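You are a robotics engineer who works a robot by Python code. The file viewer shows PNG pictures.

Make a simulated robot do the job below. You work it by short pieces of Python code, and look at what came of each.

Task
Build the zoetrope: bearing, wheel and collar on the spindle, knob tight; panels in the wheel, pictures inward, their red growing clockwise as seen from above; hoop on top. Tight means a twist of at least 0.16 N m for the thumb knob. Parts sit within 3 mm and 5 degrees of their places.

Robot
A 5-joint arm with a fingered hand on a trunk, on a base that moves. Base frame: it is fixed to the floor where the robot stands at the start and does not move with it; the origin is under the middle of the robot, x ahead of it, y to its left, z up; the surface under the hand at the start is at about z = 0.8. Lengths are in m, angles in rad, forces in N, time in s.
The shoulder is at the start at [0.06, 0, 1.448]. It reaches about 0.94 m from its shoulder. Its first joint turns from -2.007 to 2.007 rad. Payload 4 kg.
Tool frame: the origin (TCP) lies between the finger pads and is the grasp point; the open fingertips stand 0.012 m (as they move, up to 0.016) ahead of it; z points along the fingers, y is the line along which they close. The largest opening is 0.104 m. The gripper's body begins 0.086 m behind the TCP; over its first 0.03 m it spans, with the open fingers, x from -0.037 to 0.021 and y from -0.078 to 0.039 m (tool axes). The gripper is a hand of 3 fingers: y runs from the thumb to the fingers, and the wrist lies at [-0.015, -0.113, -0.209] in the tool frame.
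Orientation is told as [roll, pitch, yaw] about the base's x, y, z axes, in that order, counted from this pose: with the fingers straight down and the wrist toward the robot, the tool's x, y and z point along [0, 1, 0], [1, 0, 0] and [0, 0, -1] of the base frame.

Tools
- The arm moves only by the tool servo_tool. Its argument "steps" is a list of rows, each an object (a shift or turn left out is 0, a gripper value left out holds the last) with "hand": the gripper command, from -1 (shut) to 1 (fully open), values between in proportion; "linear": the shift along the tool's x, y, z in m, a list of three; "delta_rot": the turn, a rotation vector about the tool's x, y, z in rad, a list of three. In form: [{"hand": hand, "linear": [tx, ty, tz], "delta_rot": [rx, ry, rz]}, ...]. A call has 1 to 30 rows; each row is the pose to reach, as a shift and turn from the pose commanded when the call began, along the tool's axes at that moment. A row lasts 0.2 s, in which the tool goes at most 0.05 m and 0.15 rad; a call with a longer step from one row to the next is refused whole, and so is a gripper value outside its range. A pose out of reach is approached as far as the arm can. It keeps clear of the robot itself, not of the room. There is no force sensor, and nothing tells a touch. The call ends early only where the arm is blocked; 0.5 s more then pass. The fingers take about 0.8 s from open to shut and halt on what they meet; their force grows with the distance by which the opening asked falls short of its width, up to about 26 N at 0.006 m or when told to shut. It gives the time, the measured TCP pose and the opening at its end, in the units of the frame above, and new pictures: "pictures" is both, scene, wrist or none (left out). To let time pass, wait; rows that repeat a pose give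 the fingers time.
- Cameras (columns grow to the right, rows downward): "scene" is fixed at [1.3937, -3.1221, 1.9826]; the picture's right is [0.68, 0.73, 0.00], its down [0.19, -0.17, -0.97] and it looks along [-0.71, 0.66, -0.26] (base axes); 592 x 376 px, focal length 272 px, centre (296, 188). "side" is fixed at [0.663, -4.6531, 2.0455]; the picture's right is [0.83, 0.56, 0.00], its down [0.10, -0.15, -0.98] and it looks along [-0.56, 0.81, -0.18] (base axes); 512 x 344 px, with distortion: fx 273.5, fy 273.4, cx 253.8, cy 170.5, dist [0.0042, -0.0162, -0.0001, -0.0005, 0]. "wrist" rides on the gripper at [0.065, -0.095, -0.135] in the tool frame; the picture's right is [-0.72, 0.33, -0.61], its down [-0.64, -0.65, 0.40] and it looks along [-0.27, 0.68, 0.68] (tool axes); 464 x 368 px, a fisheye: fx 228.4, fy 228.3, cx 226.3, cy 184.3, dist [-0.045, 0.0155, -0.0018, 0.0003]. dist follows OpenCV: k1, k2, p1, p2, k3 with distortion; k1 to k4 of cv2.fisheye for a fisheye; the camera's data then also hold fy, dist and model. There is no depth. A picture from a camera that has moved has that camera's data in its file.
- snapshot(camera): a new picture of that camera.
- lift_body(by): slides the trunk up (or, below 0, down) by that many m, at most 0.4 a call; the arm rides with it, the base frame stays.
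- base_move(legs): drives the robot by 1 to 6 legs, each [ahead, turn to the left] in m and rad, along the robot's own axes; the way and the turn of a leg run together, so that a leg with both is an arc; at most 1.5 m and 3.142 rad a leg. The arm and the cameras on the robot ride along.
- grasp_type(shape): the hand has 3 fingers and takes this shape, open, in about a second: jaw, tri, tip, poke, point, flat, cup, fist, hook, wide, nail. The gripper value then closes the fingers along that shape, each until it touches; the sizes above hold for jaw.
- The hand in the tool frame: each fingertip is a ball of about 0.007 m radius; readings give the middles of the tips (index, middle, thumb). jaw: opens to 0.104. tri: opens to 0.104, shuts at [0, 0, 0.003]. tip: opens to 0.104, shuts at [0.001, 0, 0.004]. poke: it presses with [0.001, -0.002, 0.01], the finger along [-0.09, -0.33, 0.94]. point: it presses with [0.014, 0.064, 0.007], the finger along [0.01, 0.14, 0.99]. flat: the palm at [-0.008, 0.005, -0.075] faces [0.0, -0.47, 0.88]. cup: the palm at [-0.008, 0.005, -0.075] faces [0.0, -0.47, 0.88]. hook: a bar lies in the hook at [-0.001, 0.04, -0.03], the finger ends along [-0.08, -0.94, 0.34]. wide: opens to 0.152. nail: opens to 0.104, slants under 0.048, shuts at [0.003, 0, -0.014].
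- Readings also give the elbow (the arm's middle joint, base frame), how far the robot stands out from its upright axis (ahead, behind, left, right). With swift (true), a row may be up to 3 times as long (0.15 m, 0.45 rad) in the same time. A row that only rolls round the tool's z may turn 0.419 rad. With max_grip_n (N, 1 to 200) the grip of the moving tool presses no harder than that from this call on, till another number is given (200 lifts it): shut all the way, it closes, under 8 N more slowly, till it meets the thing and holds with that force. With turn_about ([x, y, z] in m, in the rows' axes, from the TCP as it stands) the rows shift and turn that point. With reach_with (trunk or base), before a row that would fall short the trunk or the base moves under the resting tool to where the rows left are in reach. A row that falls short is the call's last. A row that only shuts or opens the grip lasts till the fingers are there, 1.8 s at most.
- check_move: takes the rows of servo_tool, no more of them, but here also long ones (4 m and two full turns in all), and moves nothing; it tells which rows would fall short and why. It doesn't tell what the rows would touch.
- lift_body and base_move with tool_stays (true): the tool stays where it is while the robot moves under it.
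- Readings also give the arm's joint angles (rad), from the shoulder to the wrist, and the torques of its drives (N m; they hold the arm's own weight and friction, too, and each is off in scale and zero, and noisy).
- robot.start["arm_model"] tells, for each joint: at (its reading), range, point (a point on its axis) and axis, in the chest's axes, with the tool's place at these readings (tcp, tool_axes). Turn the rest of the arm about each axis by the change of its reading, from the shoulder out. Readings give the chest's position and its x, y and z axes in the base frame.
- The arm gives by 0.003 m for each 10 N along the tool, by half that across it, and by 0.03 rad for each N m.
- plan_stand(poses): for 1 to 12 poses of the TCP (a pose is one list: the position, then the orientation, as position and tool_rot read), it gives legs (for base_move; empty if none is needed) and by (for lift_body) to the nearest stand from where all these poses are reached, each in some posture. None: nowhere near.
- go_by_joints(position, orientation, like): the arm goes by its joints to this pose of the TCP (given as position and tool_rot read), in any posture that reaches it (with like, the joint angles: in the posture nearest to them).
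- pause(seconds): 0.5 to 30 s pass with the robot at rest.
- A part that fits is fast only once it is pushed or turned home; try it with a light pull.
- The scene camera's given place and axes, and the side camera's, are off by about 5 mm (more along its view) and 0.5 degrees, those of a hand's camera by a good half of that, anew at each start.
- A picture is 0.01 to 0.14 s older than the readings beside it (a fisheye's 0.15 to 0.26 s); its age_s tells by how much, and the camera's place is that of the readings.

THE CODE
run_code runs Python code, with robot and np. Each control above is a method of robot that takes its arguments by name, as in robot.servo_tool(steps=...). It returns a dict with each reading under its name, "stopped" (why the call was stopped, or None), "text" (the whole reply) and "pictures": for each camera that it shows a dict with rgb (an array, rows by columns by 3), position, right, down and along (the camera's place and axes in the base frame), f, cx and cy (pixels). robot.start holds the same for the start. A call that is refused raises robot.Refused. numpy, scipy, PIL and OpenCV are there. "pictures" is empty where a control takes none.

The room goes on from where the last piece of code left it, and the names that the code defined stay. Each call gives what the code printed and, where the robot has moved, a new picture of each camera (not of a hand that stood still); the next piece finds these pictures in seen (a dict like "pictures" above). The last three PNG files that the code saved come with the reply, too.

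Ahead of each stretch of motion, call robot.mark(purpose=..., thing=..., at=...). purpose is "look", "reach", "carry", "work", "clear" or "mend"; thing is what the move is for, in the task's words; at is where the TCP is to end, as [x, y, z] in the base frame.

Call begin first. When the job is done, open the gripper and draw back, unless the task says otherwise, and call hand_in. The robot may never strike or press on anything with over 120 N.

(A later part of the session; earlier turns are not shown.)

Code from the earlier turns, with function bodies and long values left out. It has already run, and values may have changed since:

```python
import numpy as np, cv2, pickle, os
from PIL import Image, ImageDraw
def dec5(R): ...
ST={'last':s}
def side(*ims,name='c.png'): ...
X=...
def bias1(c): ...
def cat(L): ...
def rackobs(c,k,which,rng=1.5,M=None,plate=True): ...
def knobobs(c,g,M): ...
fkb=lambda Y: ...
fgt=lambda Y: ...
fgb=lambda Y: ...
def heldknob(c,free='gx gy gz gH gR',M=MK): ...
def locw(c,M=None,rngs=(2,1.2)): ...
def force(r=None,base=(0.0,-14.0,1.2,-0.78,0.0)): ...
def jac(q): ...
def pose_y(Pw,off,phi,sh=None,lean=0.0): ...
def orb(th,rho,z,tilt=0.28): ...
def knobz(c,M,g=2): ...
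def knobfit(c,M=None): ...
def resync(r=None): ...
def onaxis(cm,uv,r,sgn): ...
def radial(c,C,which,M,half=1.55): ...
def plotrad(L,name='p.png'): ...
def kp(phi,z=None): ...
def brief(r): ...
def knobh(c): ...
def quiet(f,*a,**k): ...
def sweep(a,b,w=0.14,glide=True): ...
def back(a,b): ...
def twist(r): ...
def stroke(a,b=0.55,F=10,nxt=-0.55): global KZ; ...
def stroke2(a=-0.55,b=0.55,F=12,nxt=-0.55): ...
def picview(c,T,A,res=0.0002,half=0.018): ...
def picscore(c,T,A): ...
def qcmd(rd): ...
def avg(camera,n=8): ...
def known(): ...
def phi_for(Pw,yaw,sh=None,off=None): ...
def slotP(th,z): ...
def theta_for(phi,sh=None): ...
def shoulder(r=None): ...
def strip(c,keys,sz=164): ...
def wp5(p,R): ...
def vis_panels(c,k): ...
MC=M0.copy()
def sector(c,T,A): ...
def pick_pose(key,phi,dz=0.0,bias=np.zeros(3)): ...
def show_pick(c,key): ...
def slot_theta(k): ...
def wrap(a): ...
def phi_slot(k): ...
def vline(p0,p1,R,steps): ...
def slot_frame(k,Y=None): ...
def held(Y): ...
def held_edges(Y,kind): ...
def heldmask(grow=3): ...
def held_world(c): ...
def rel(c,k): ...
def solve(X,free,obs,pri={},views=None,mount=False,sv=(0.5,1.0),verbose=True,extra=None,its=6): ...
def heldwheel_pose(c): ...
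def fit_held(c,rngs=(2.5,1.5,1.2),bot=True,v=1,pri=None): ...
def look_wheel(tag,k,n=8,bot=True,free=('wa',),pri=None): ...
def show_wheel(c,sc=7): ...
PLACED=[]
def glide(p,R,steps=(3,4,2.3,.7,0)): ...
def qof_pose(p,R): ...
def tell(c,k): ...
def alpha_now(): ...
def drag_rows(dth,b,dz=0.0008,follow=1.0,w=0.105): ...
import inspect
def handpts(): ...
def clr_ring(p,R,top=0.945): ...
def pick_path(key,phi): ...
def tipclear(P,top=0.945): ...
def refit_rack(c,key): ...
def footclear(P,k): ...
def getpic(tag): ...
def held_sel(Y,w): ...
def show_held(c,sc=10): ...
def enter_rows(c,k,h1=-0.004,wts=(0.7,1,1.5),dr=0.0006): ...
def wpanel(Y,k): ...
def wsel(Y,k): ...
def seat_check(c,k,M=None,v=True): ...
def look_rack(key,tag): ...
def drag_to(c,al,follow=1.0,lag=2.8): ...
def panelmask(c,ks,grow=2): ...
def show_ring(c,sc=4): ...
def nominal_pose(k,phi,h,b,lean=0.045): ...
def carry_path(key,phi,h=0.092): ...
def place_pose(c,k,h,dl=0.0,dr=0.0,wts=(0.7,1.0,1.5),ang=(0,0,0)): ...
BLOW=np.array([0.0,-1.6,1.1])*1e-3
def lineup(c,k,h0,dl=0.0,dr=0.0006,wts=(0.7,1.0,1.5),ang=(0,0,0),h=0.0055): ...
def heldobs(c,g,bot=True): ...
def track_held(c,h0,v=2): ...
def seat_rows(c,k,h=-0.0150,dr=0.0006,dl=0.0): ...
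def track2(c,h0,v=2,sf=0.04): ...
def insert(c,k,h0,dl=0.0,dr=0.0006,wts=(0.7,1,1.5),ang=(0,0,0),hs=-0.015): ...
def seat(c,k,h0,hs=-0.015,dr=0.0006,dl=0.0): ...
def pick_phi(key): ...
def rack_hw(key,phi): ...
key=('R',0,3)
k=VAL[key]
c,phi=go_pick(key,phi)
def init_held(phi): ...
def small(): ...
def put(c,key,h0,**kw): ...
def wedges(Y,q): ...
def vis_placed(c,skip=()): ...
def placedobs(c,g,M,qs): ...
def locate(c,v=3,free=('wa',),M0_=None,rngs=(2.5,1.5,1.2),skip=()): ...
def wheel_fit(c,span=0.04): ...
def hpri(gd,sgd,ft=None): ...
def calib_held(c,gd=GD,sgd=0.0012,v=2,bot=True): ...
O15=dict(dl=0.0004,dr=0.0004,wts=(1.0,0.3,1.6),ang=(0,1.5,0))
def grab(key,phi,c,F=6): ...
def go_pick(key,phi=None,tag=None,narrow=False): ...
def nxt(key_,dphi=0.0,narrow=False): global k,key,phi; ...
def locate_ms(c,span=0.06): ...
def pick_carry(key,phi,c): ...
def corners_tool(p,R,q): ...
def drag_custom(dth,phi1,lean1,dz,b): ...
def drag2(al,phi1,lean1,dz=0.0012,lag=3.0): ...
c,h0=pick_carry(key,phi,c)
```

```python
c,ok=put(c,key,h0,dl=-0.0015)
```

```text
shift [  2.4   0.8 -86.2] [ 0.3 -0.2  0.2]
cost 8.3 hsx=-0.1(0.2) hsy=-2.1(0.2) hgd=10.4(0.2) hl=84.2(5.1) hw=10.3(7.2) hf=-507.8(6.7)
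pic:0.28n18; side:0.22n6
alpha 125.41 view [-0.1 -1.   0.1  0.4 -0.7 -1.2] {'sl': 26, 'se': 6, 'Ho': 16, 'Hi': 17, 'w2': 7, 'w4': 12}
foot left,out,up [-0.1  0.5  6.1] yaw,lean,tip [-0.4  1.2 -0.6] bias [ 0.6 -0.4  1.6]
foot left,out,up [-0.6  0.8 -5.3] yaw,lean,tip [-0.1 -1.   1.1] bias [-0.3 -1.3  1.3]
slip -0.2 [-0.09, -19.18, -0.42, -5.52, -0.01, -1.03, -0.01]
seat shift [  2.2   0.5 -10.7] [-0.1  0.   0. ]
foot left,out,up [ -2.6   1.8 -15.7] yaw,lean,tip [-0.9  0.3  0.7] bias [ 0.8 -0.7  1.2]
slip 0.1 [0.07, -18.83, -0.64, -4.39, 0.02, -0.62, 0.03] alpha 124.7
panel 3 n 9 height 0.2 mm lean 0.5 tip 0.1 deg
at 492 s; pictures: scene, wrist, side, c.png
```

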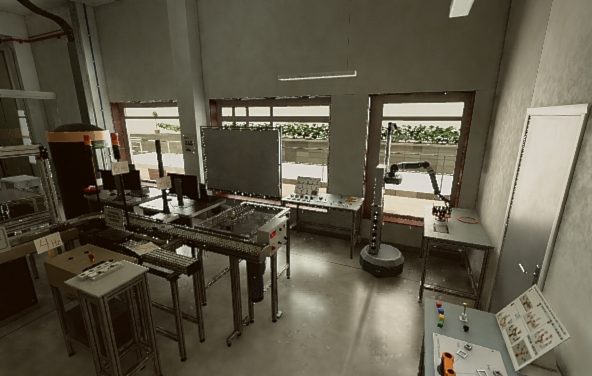

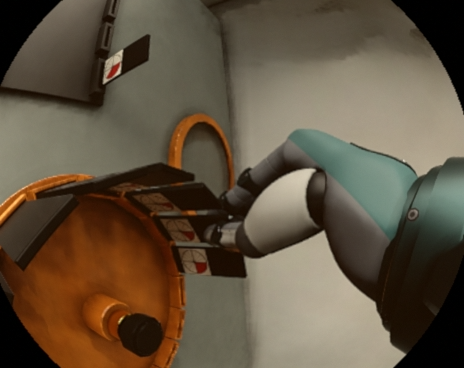

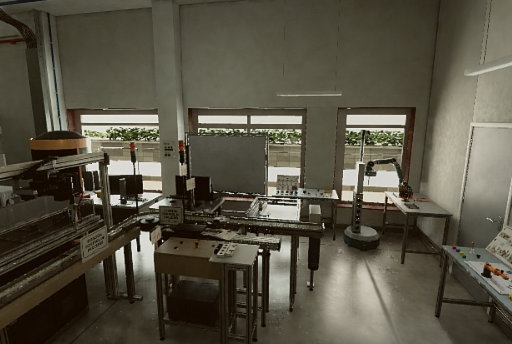

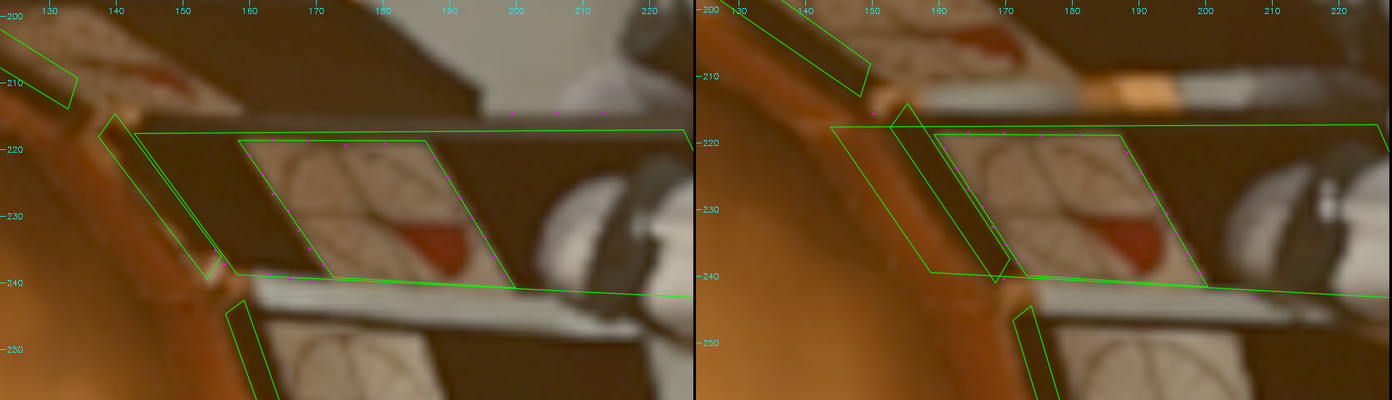

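```python
PLACED.append(3)
c=drag2(136.8,-0.57,0.02); Image.open('c.png').save('b.png')
c=nxt(('L',1,0),narrow=True)
```

```text
[-0.37, -18.66, -0.36, -4.42, -0.03, -0.58, 0.03] [[0.0064, 0.0049, 0.0042], [-0.0103, 0.0062, 0.0039], [0.0002, -0.0098, 0.0031]]
alpha 136.7 (60, np.float64(-0.0012745012703589964)) [-0.2  0.2 -0.9  3.4 -1.1 -1.8]
phi 0.197 hw in rack 0.049
cost 3.0 
Lpic:0.06n4; Lsil:0.18n5; Lpl:0.14n15
K6 [ 0.2 -0.5  2.5  1.   0.3 -0.5]
cost 0.6 L10l=1.2(3.7) L10s=0.1(0.2)
Lpic:0.09n4; Lsil:0.15n5
view [ 0.2 -0.5  2.5  1.   0.3 -0.5] bias [0.4 0.2 2.5] sector (4.5, '4479971000000000') expected 6
at 498 s; pictures: scene, wrist, side, b.png, c.png
```

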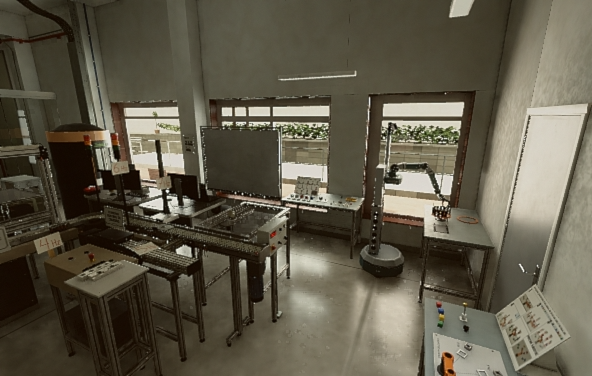

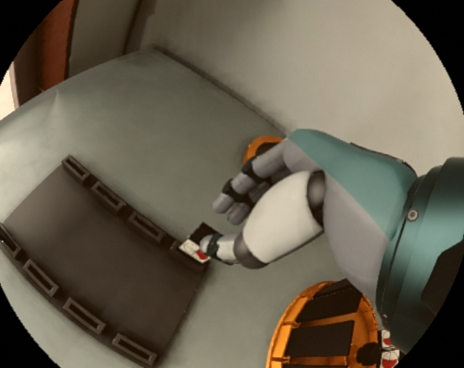

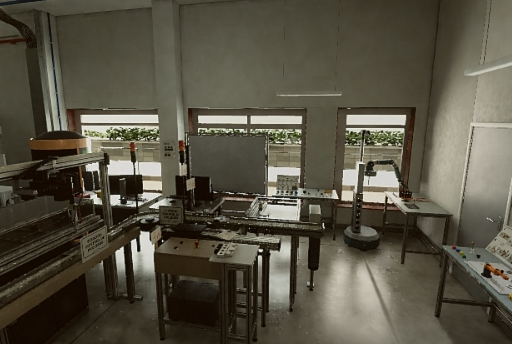

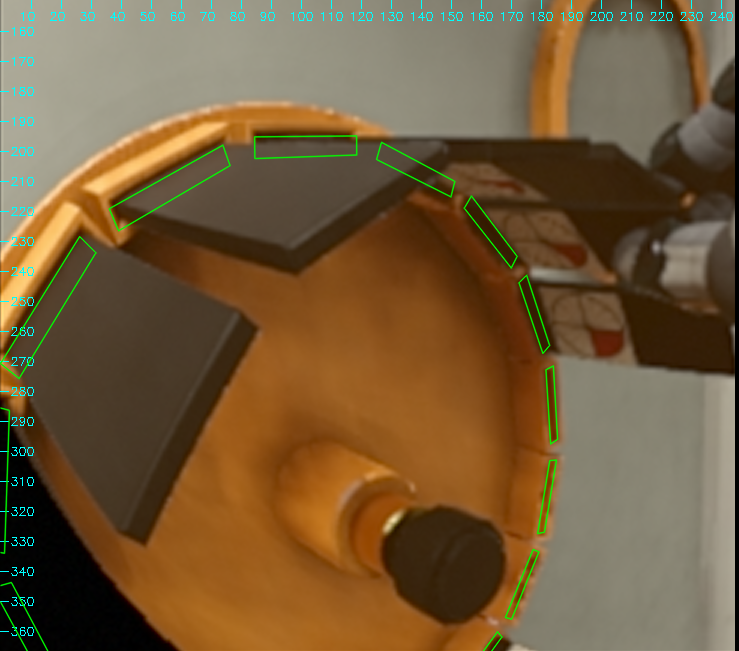

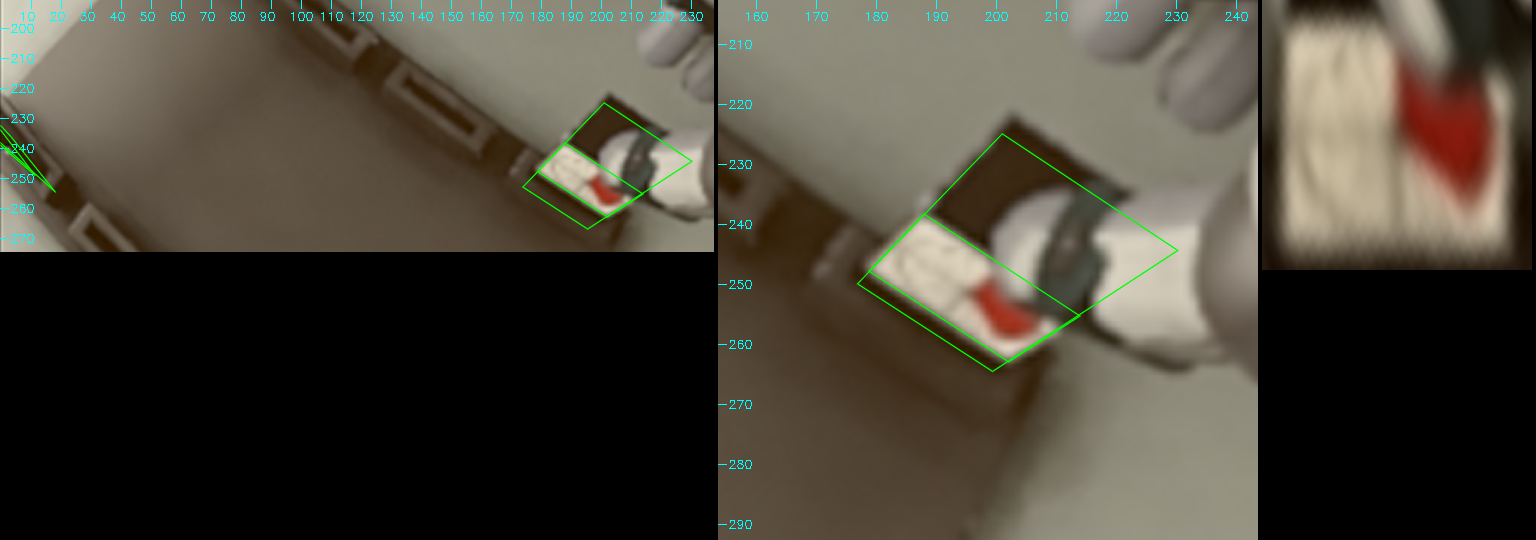

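```python
c,h0=pick_carry(key,phi,c)
```

```text
grip [[0.006, 0.007, 0.0049], [-0.0107, 0.0066, 0.0041], [0.0008, -0.0078, 0.0047]]
pinch in panel axes [ -0.9   0.5 -11.8] view [-0.4 -0.7 -0.2 -0.2 -0.   0.1]
15 (np.float64(19.8), 9)
held [[0.0074, 0.0056, 0.0043], [-0.0114, 0.0085, 0.0044], [0.0008, -0.0078, 0.0047]]
cost 4.7 hsx=1.9(0.2) hsy=-0.0(0.4) hgd=11.7(0.6) hl=36.1(6.3) hw=-45.4(9.5) hf=205.6(3.8) q1=34.6(0.5) q2=65.8(0.3) Wq=29.4(0.4)
pic:0.11n13; side:0.27n11; bot:0.07n9
alpha 137.37 view [-0.9 -1.   0.4  0.4 -0.8 -0.7] {'sl': 24, 'se': 6, 'Ho': 30, 'Hi': 30, 'w4': 10, 'w8': 16, 'w9': 16}
foot left,out,up [ 1.2  1.5 92.9] yaw,lean,tip [ 4.7 -1.4  0.3] bias [-0.2 -1.4  1. ]
(5.4, '6999960000000000')
at 504 s; pictures: scene, wrist, side, c.png
```

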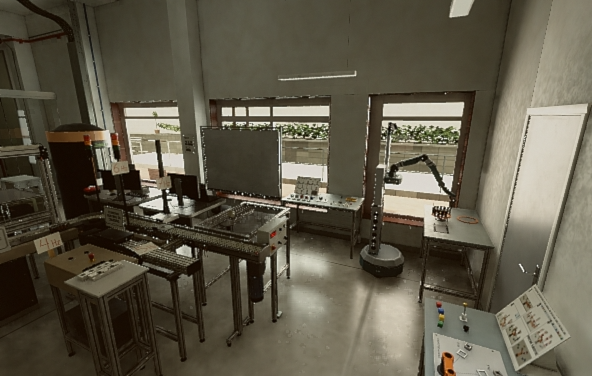

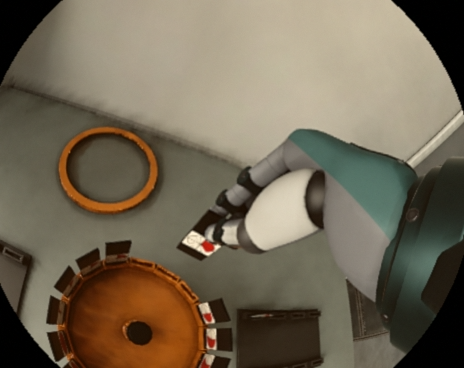

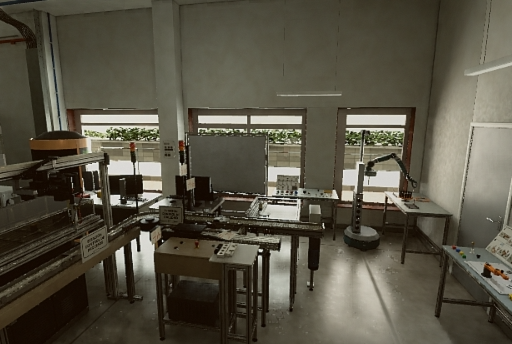

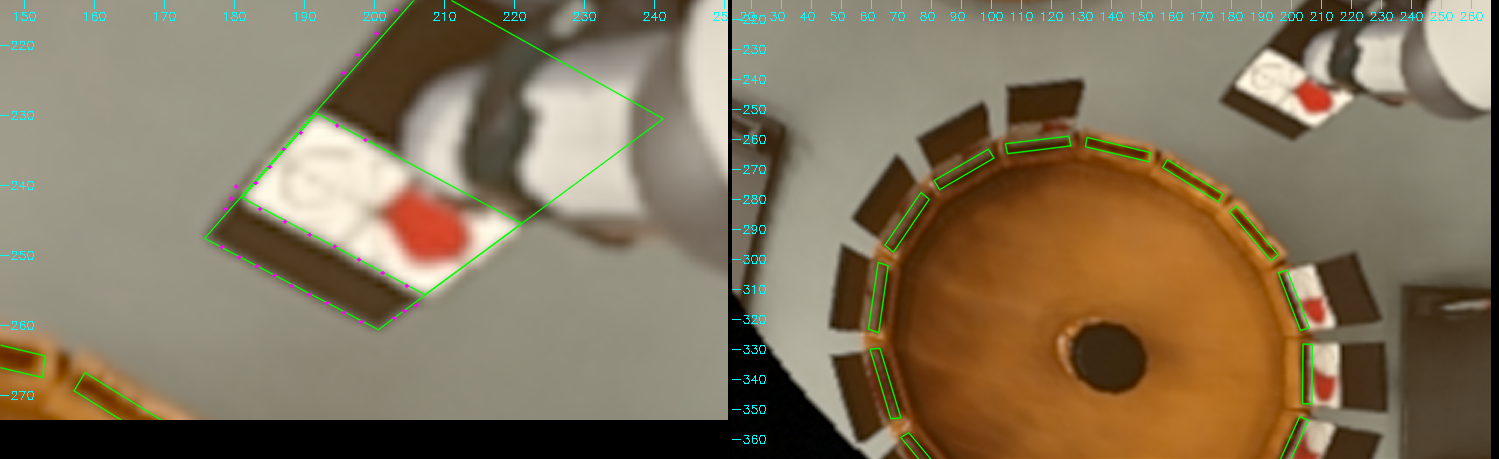

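```python
c,ok=put(c,key,h0,wts=(0.9,0.6,1.4),ang=(0,0.7,0),dl=-0.0002)
```

```text
shift [  1.8  -4.3 -87. ] [ 0.6  0.8 -2.1]
cost 5.1 hsx=1.7(0.1) hsy=-0.1(0.2) hgd=11.7(0.3) hl=35.7(5.4) hw=-42.6(7.7) hf=214.2(3.7)
pic:0.12n13; side:0.35n11
alpha 137.25 view [-1.  -0.4  0.6  0.9 -1.3 -1.7] {'sl': 20, 'se': 5, 'Ho': 30, 'Hi': 30, 'w2': 8, 'w3': 8, 'w4': 10, 'w8': 16, 'w9': 16}
foot left,out,up [-0.6  0.1  7.3] yaw,lean,tip [ 0.6  0.8 -1.6] bias [-0.6 -1.4  2.4]
foot left,out,up [-0.7  1.5 -7.2] yaw,lean,tip [-0.1  0.7 -2.1] bias [ 0.1 -0.9 -0.1]
slip 0.2 [-0.24, -20.44, -0.71, -5.86, 0.01, -0.86, 0.01]
seat shift [-1.9  3.1 -8.6] [-0.1  0.  -0. ]
foot left,out,up [ -0.5   1.1 -14.5] yaw,lean,tip [-0.5  0.2 -0.5] bias [ 0.9 -2.2  1.2]
slip 0.4 [0.03, -19.38, -0.55, -4.55, -0.01, -0.61, 0.0] alpha 137.8
panel 6 n 10 height 2.5 mm lean 0.5 tip -0.5 deg
at 508 s; pictures: scene, wrist, side, c.png
```

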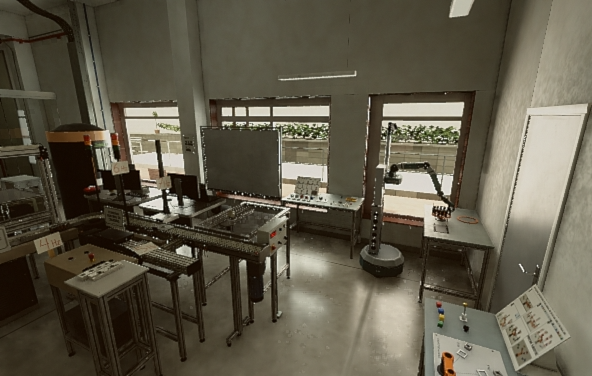

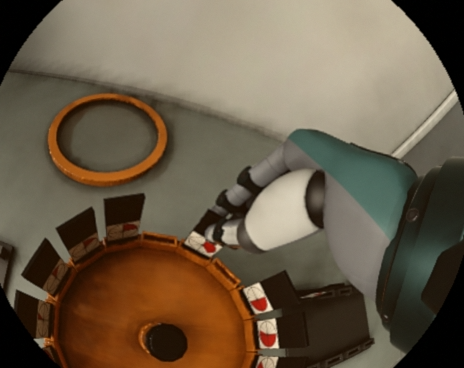

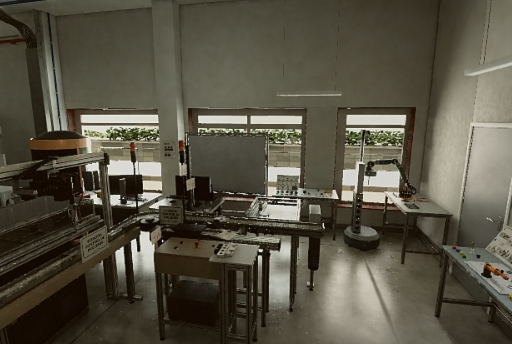

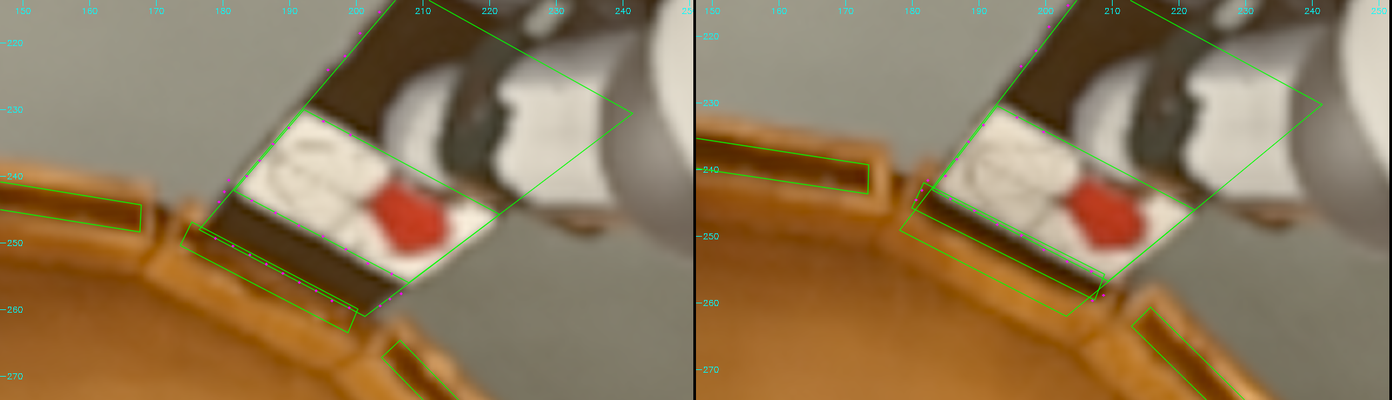

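```python
PLACED.append(6)
c=nxt(('L',0,3),dphi=0.015)
```

```text
phi 0.518 hw in rack 0.028
cost 2.6 
Lpic:0.06n3; Lpl:0.31n13
K7 [-0.   1.2 -0.6  0.2  0.1 -0.1]
cost 0.1 L03l=0.3(11.6) L03s=-0.0(0.7)
Lpic:0.06n3
view [-0.   1.2 -0.6  0.2  0.1 -0.1] bias [1.1 1.6 1.3] sector (3.8, '1133798100000000') expected 7
at 513 s; pictures: scene, wrist, side, c.png
```

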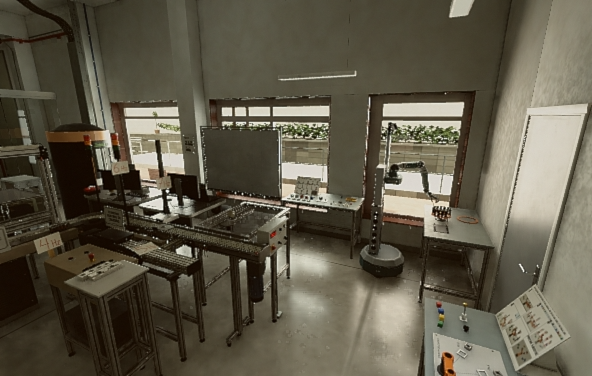

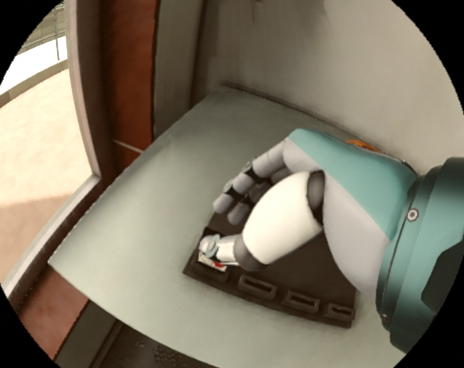

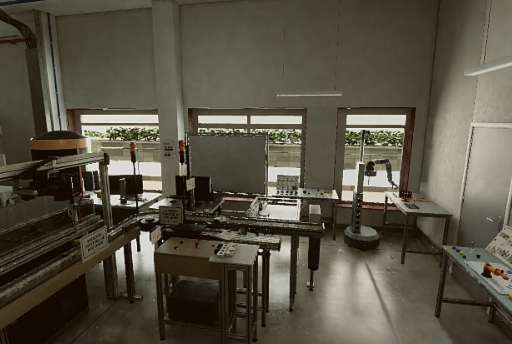

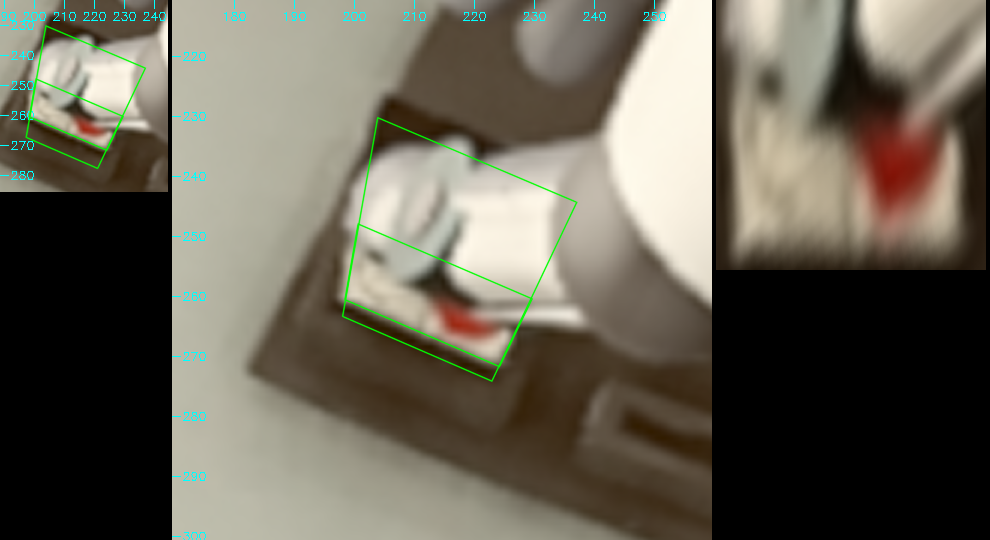

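```python
print([ (o[5],len(o[3])) for o in rackobs(c,'L',[],1.5,M=MC)])
src=inspect.getsource(pick_carry).replace("ob=rackobs(g,key[0],which,gg,M=MC) if which else []","ob=rackobs(g,key[0],which,gg,M=MC)"); exec(src)
c,h0=pick_carry(key,phi,c)
```

```text
[('Lpl', 13)]
grip [[0.0059, 0.0063, 0.0034], [-0.0108, 0.0073, 0.0032], [-0.0001, -0.0089, 0.0012]]
pinch in panel axes [ -0.8  -1.  -10.6] view [ 0.1  0.9  1.6 -0.2 -0.2  0.3]
21 (np.float64(18.5), 18)
held [[0.0053, 0.0054, 0.0038], [-0.0114, 0.0064, 0.0025], [0.0011, -0.0094, 0.0034]]
cost 14.9 hsx=1.2(0.2) hsy=-1.9(0.4) hgd=10.2(0.6) hl=22.7(6.9) hw=-28.6(9.9) hf=503.4(3.8) q1=35.3(0.5) q2=65.0(0.4) Wq=30.1(0.4)
pic:0.55n17; side:0.19n11; bot:0.08n9
alpha 137.35 view [-0.1 -1.2  1.1  1.  -1.5 -0.6] {'sl': 16, 'se': 4, 'Ho': 30, 'Hi': 30, 'w10': 16, 'w9': 16, 'w8': 16, 'w2': 8, 'w6': 16, 'w3': 7, 'w4': 10}
foot left,out,up [ 4.8  1.9 92.8] yaw,lean,tip [ 4.4 -2.4 -1. ] bias [ 1.2 -0.7  2.4]
(6.3, '7999995000000000')
at 521 s; pictures: scene, wrist, side, c.png
```

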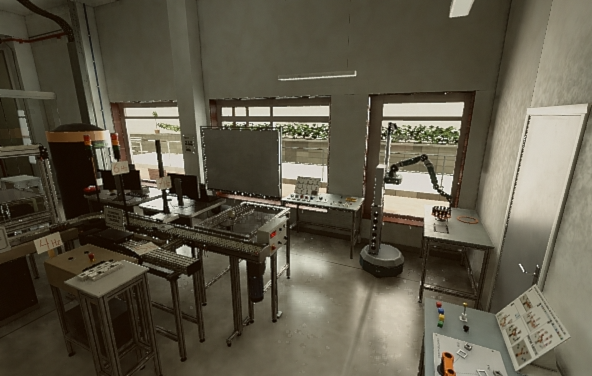

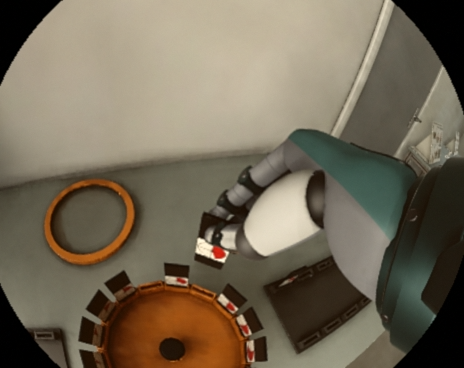

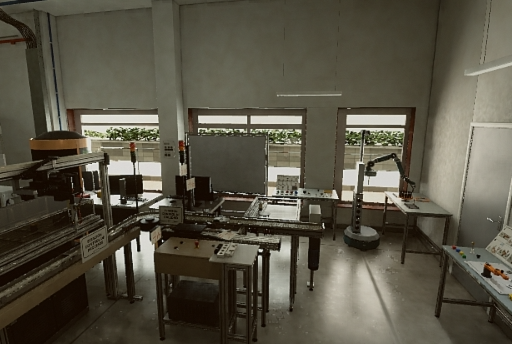

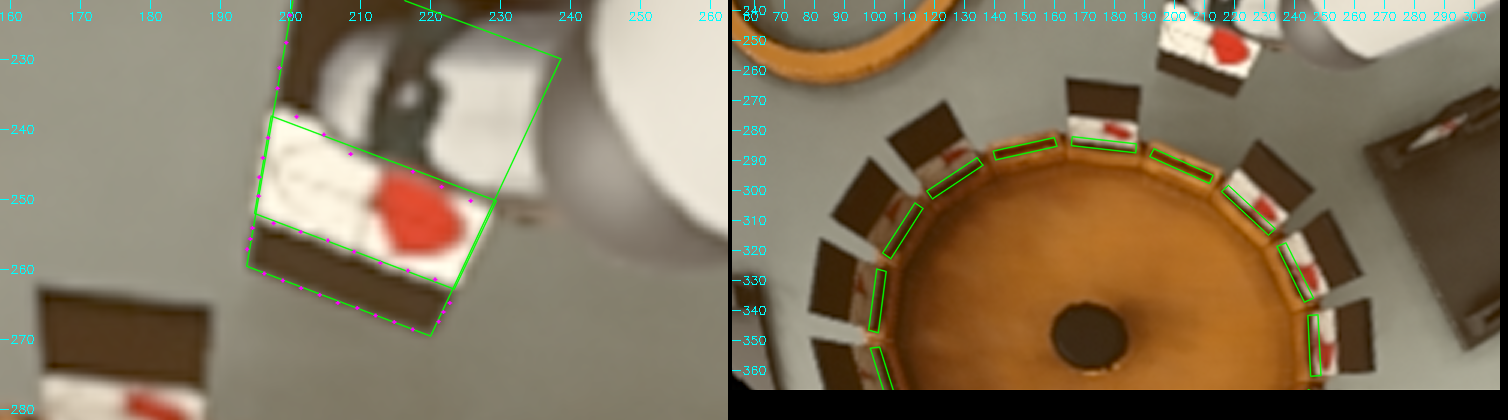

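```python
O7=dict(wts=(0.9,0.6,1.3),ang=(0,0.9,0),dl=-0.0002,dr=0.0007)
p,R,e=place_pose(c,k,-0.016,**O7); print(np.round(e,1),np.round(dec5(R),2),round(clr_ring(p+BLOW,R)*1e3),corners_tool(p+BLOW,R,8),corners_tool(p+BLOW,R,9))
c,ok=put(c,key,h0,**O7)
```

```text
[ 1.   1.2 -1.9] [0.23 0.15 0.79] 18 [[-10.0, -5.0, -17.0], [-34.0, -16.0, -31.0]] [[-41.0, -21.0, -35.0], [-59.0, -41.0, -46.0]]
shift [  1.7  -6.5 -86.1] [ 1.   1.2 -1.9]
cost 11.5 hsx=1.2(0.1) hsy=-2.1(0.2) hgd=10.1(0.3) hl=18.2(6.5) hw=-25.0(8.2) hf=501.4(3.3)
pic:0.53n17; side:0.18n11
alpha 137.44 view [-0.9 -1.  -0.1 -0.2 -0.6  0. ] {'sl': 12, 'se': 2, 'Ho': 30, 'Hi': 30, 'w10': 16, 'w9': 16, 'w8': 13, 'w6': 16, 'w4': 10, 'w3': 8, 'w2': 8}
foot left,out,up [-1.2  1.   5.5] yaw,lean,tip [ 0.8  0.8 -1.9] bias [ 0.1 -2.1  1.1]
foot left,out,up [ 1.   2.8 -7.1] yaw,lean,tip [ 0.1 -0.5 -2. ] bias [ 0.3 -1.3  1.1]
slip -2.2 [-0.04, -19.8, -0.54, -4.75, 0.04, -0.9, -0.03]
CHECK
at 524 s; pictures: scene, wrist, side, c.png
```

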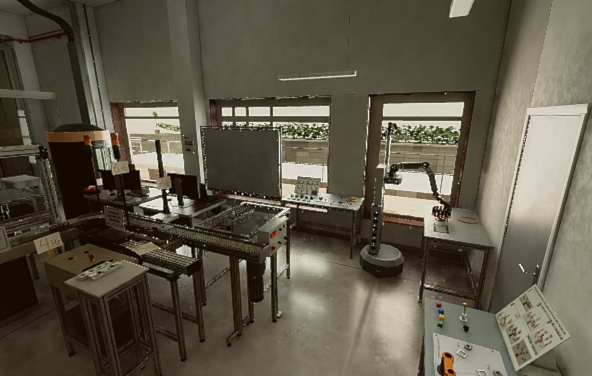

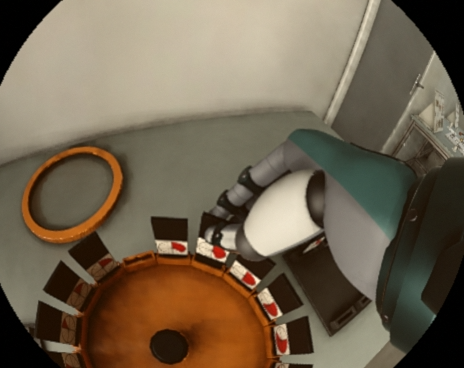

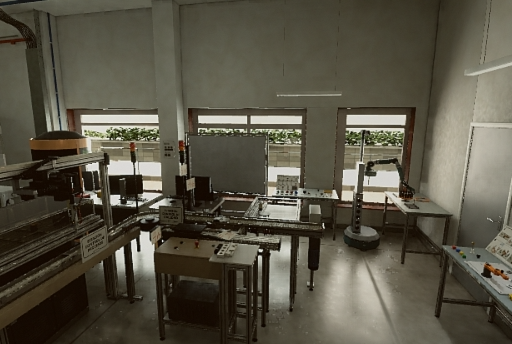

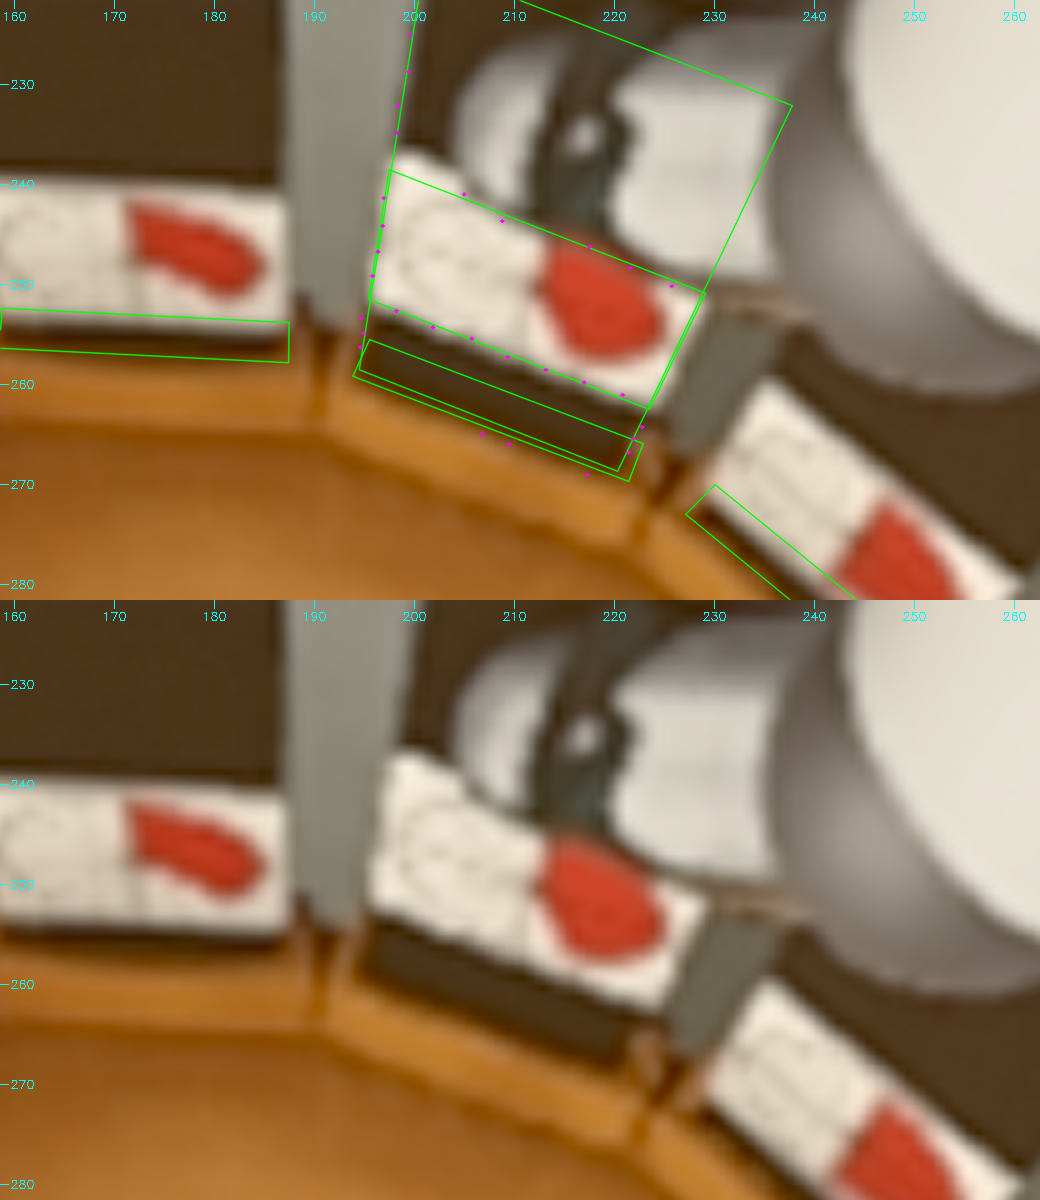

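```python
track_held(c,h0); d,a=tell(c,k)
assert abs(d[0])<1.8 and abs(d[1]-0.7)<1.6 and d[2]<-3
c,ok=seat(c,k,h0,-0.016,0.0008,0.0); b=np.array(Image.open('c.png')); side(b[:b.shape[0]//2])
```

```text
cost 12.7 hsx=1.2(0.1) hsy=-2.0(0.2) hgd=10.1(0.3) hl=5.3(6.4) hw=-26.3(8.2) hf=503.9(3.3)
pic:0.60n16; side:0.15n11
foot left,out,up [ 0.8  1.6 -5.1] yaw,lean,tip [ 0.3  0.5 -1.9] bias [ 0.3 -1.3  1.1]
seat shift [ -0.9   2.  -10.8] [ 0.3  0.  -0. ]
foot left,out,up [  0.5   3.7 -19.9] yaw,lean,tip [-0.  -2.4 -0.5] bias [-0.  -1.9  1. ]
slip -3.8 [0.16, -19.57, -0.76, -4.65, -0.02, -0.8, -0.07] alpha 137.3
panel 7 n 10 height -0.3 mm lean -0.6 tip -0.3 deg
at 525 s; pictures: scene, wrist, side, c.png
```

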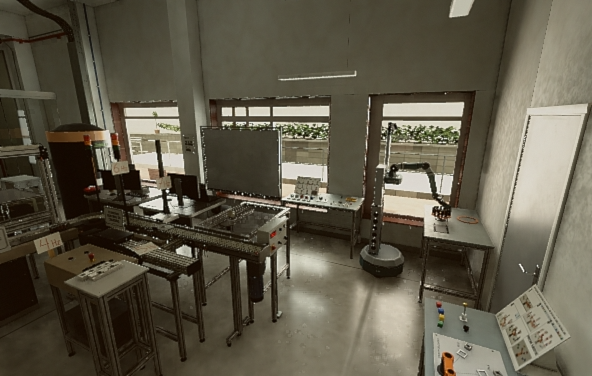

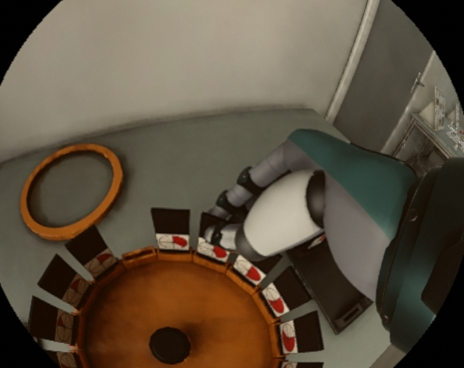

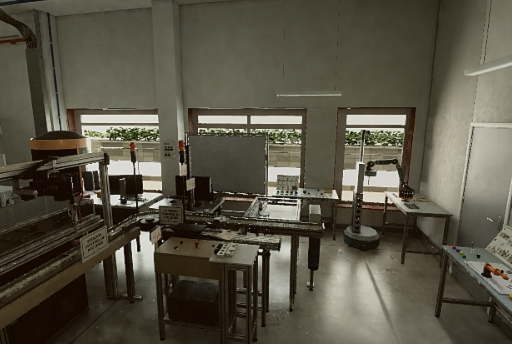

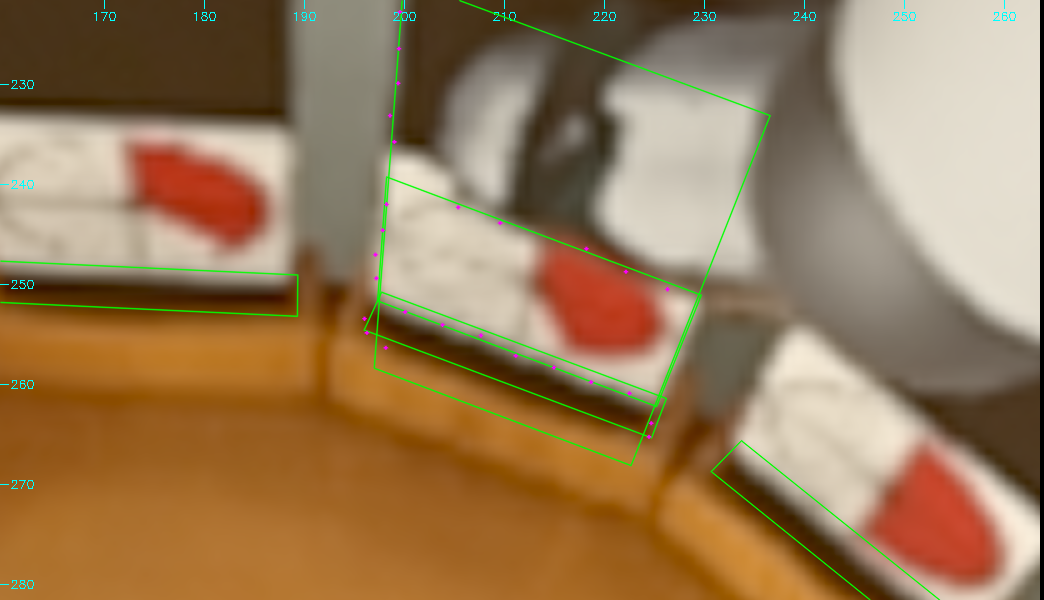

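```python
PLACED.append(7); track_held(c,dict(h0,hf=X['hf']),v=0)
c=drag_to(c,155.5,lag=3.0); Image.open('c.png').save('b.png'); print(ST['last']['joint torques'])
print(clr_ring(*pick_pose(('R',1,3),pick_phi(('R',1,3)))))
c=nxt(('R',1,3))
```

```text
rows 9 [0.3  0.03 0.39] clear 18
alpha 156.4 (145, np.float64(-0.014842000697091073)) [-0.3 -1.  -0.3  0.3 -0.8 -1.6]
[-0.95, -20.58, -0.35, -5.75, 0.0, -0.63, 0.07]
0.022646689175760792
phi -0.321 hw in rack 0.067
cost 5.1 
Rpic:0.22n6; Rsil:0.34n7; Rpl:0.17n17
K5 [-0.3 -1.1  0.8  0.5 -0.3 -0.5]
cost 2.9 R13l=-1.1(2.8) R13s=0.3(0.2)
Rpic:0.21n6; Rsil:0.28n7
view [-0.3 -1.1  0.8  0.5 -0.3 -0.5] bias [ 0.1 -1.8  1.4] sector (4.4, '5999710000000000') expected 5
at 531 s; pictures: scene, wrist, side, b.png, c.png
```

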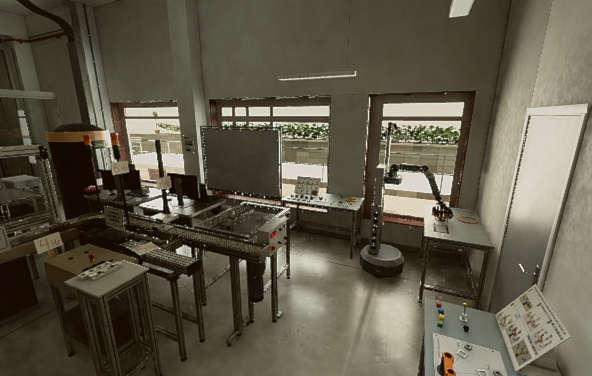

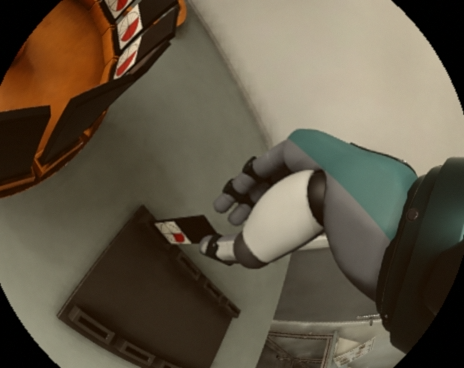

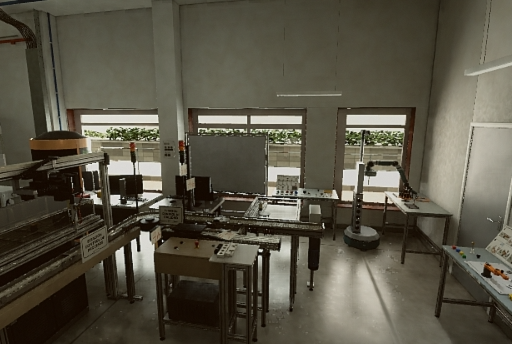

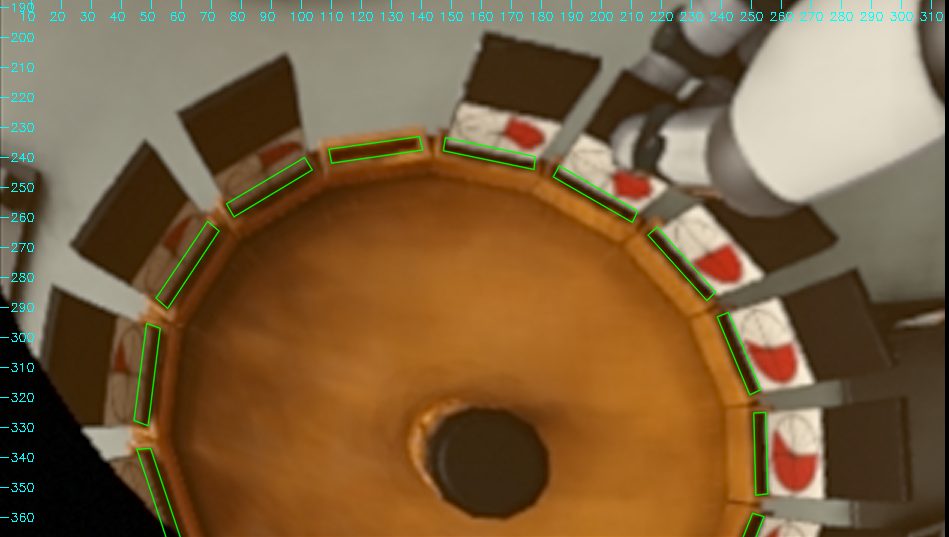

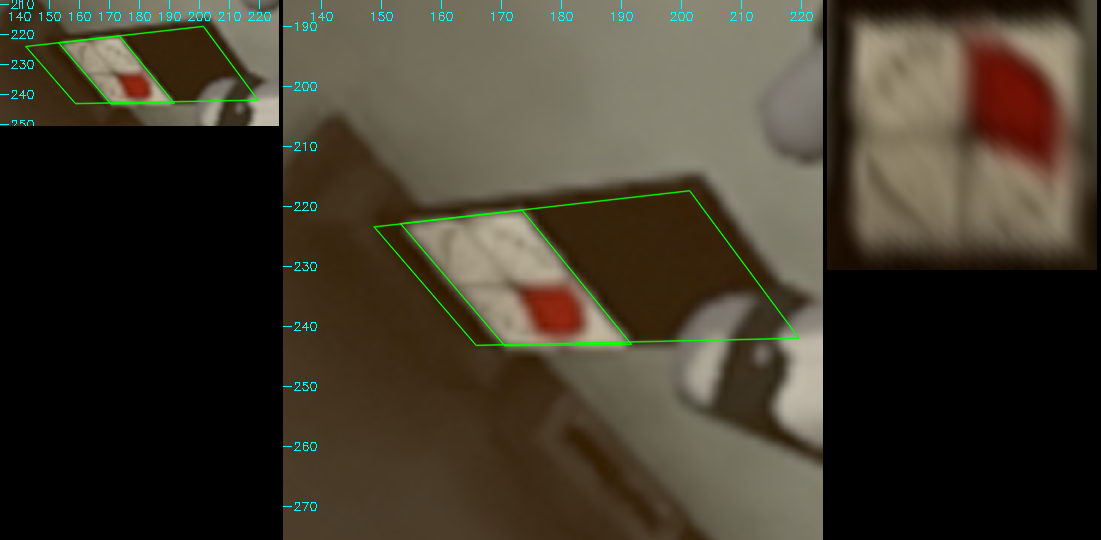

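```python
init_held(phi); sv=dict(ST); ST['p'],ST['R']=pick_pose(key,phi,0,bias1(c)); P=carry_path(key,phi); ST.update(sv); fc=footclear(P,k); print(fc); assert fc[0]>10
c,h0=pick_carry(key,phi,c)
```

```text
(np.float64(19.1), 12)
grip [[0.0047, 0.0084, 0.0041], [-0.0112, 0.0075, 0.0041], [-0.0008, -0.0071, 0.0027]]
pinch in panel axes [  0.4   0.1 -11.2] view [-0.  -0.4 -0.1  0.1 -0.  -0.2]
16 (np.float64(19.3), 12)
held [[0.0047, 0.0067, 0.0042], [-0.0112, 0.0075, 0.0041], [-0.0008, -0.0071, 0.0027]]
cost 6.4 hsx=-0.3(0.4) hsy=0.6(0.4) hgd=11.5(0.6) hl=54.1(5.7) hw=61.9(9.3) hf=-316.7(6.5) q1=34.4(0.4) q2=65.3(0.3) Wq=28.9(0.5)
pic:0.13n16; side:0.34n11; bot:0.06n9
alpha 156.47 view [-1.3 -1.1  0.2  1.7 -1.8 -1.9] {'sl': 8, 'Ho': 30, 'Hi': 30, 'w4': 9, 'w6': 16, 'w7': 16, 'w8': 16, 'w9': 16}
foot left,out,up [-0.4  2.1 93.6] yaw,lean,tip [ 0.1 -1.   0.5] bias [-0.1 -1.9  1.8]
(4.4, '5999700000000000')
at 537 s; pictures: scene, wrist, side, c.png
```

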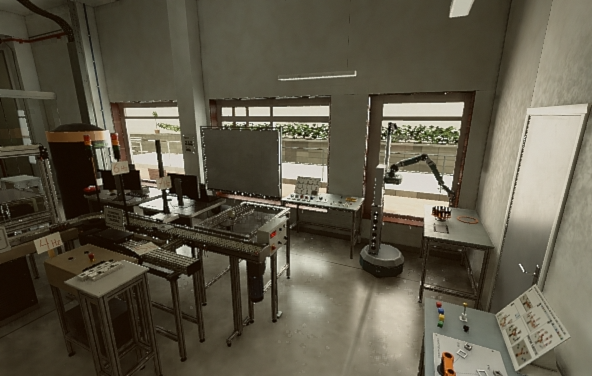

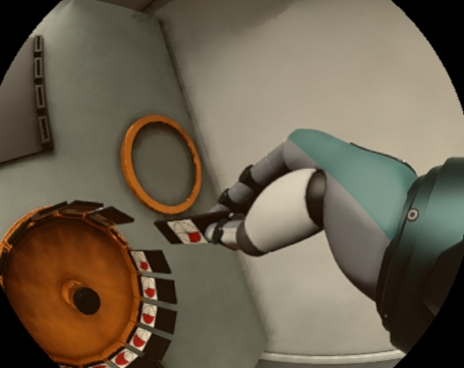

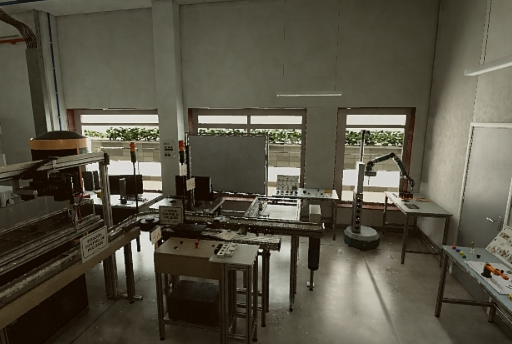

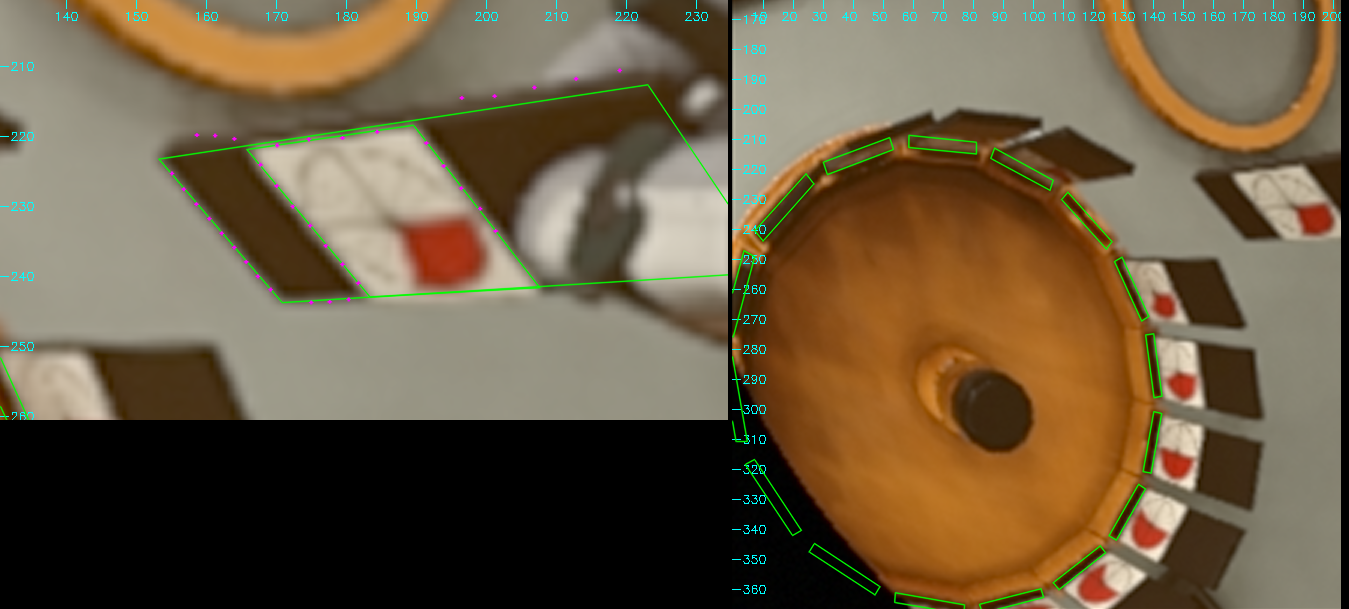

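```python
c,ok=put(c,key,h0,dl=-0.0011,dr=0.0009)
```

```text
shift [  0.3  -0.8 -87. ] [ 0.2 -0.1  0.3]
cost 5.7 hsx=-0.3(0.2) hsy=0.5(0.2) hgd=11.5(0.2) hl=54.3(4.8) hw=66.0(7.5) hf=-318.9(5.5)
pic:0.17n17; side:0.32n11
alpha 156.33 view [-0.5  0.5 -0.5  1.4 -1.1 -1.4] {'sl': 3, 'Ho': 21, 'Hi': 29, 'w4': 9, 'w6': 15, 'w7': 16, 'w8': 16}
foot left,out,up [-0.4  1.2  6.3] yaw,lean,tip [ 0.1 -0.3  0.2] bias [-0.1 -1.4  1.7]
foot left,out,up [-1.5  1.8 -6. ] yaw,lean,tip [-0.6 -0.   0.4] bias [ 0.5 -0.6  1.1]
slip -0.4 [-0.38, -20.35, -0.61, -6.17, 0.01, -0.82, 0.02]
seat shift [ -1.   -0.3 -10. ] [-0.6  0.   0. ]
foot left,out,up [ -2.1   1.5 -15.2] yaw,lean,tip [-0.7 -0.4  1.8] bias [ 0.3 -0.4  1.9]
slip -0.5 [0.11, -20.37, -0.71, -4.91, 0.04, -0.64, 0.04] alpha 156.3
panel 5 n 7 height 0.8 mm lean 0.8 tip 0.5 deg
at 542 s; pictures: scene, wrist, side, c.png
```

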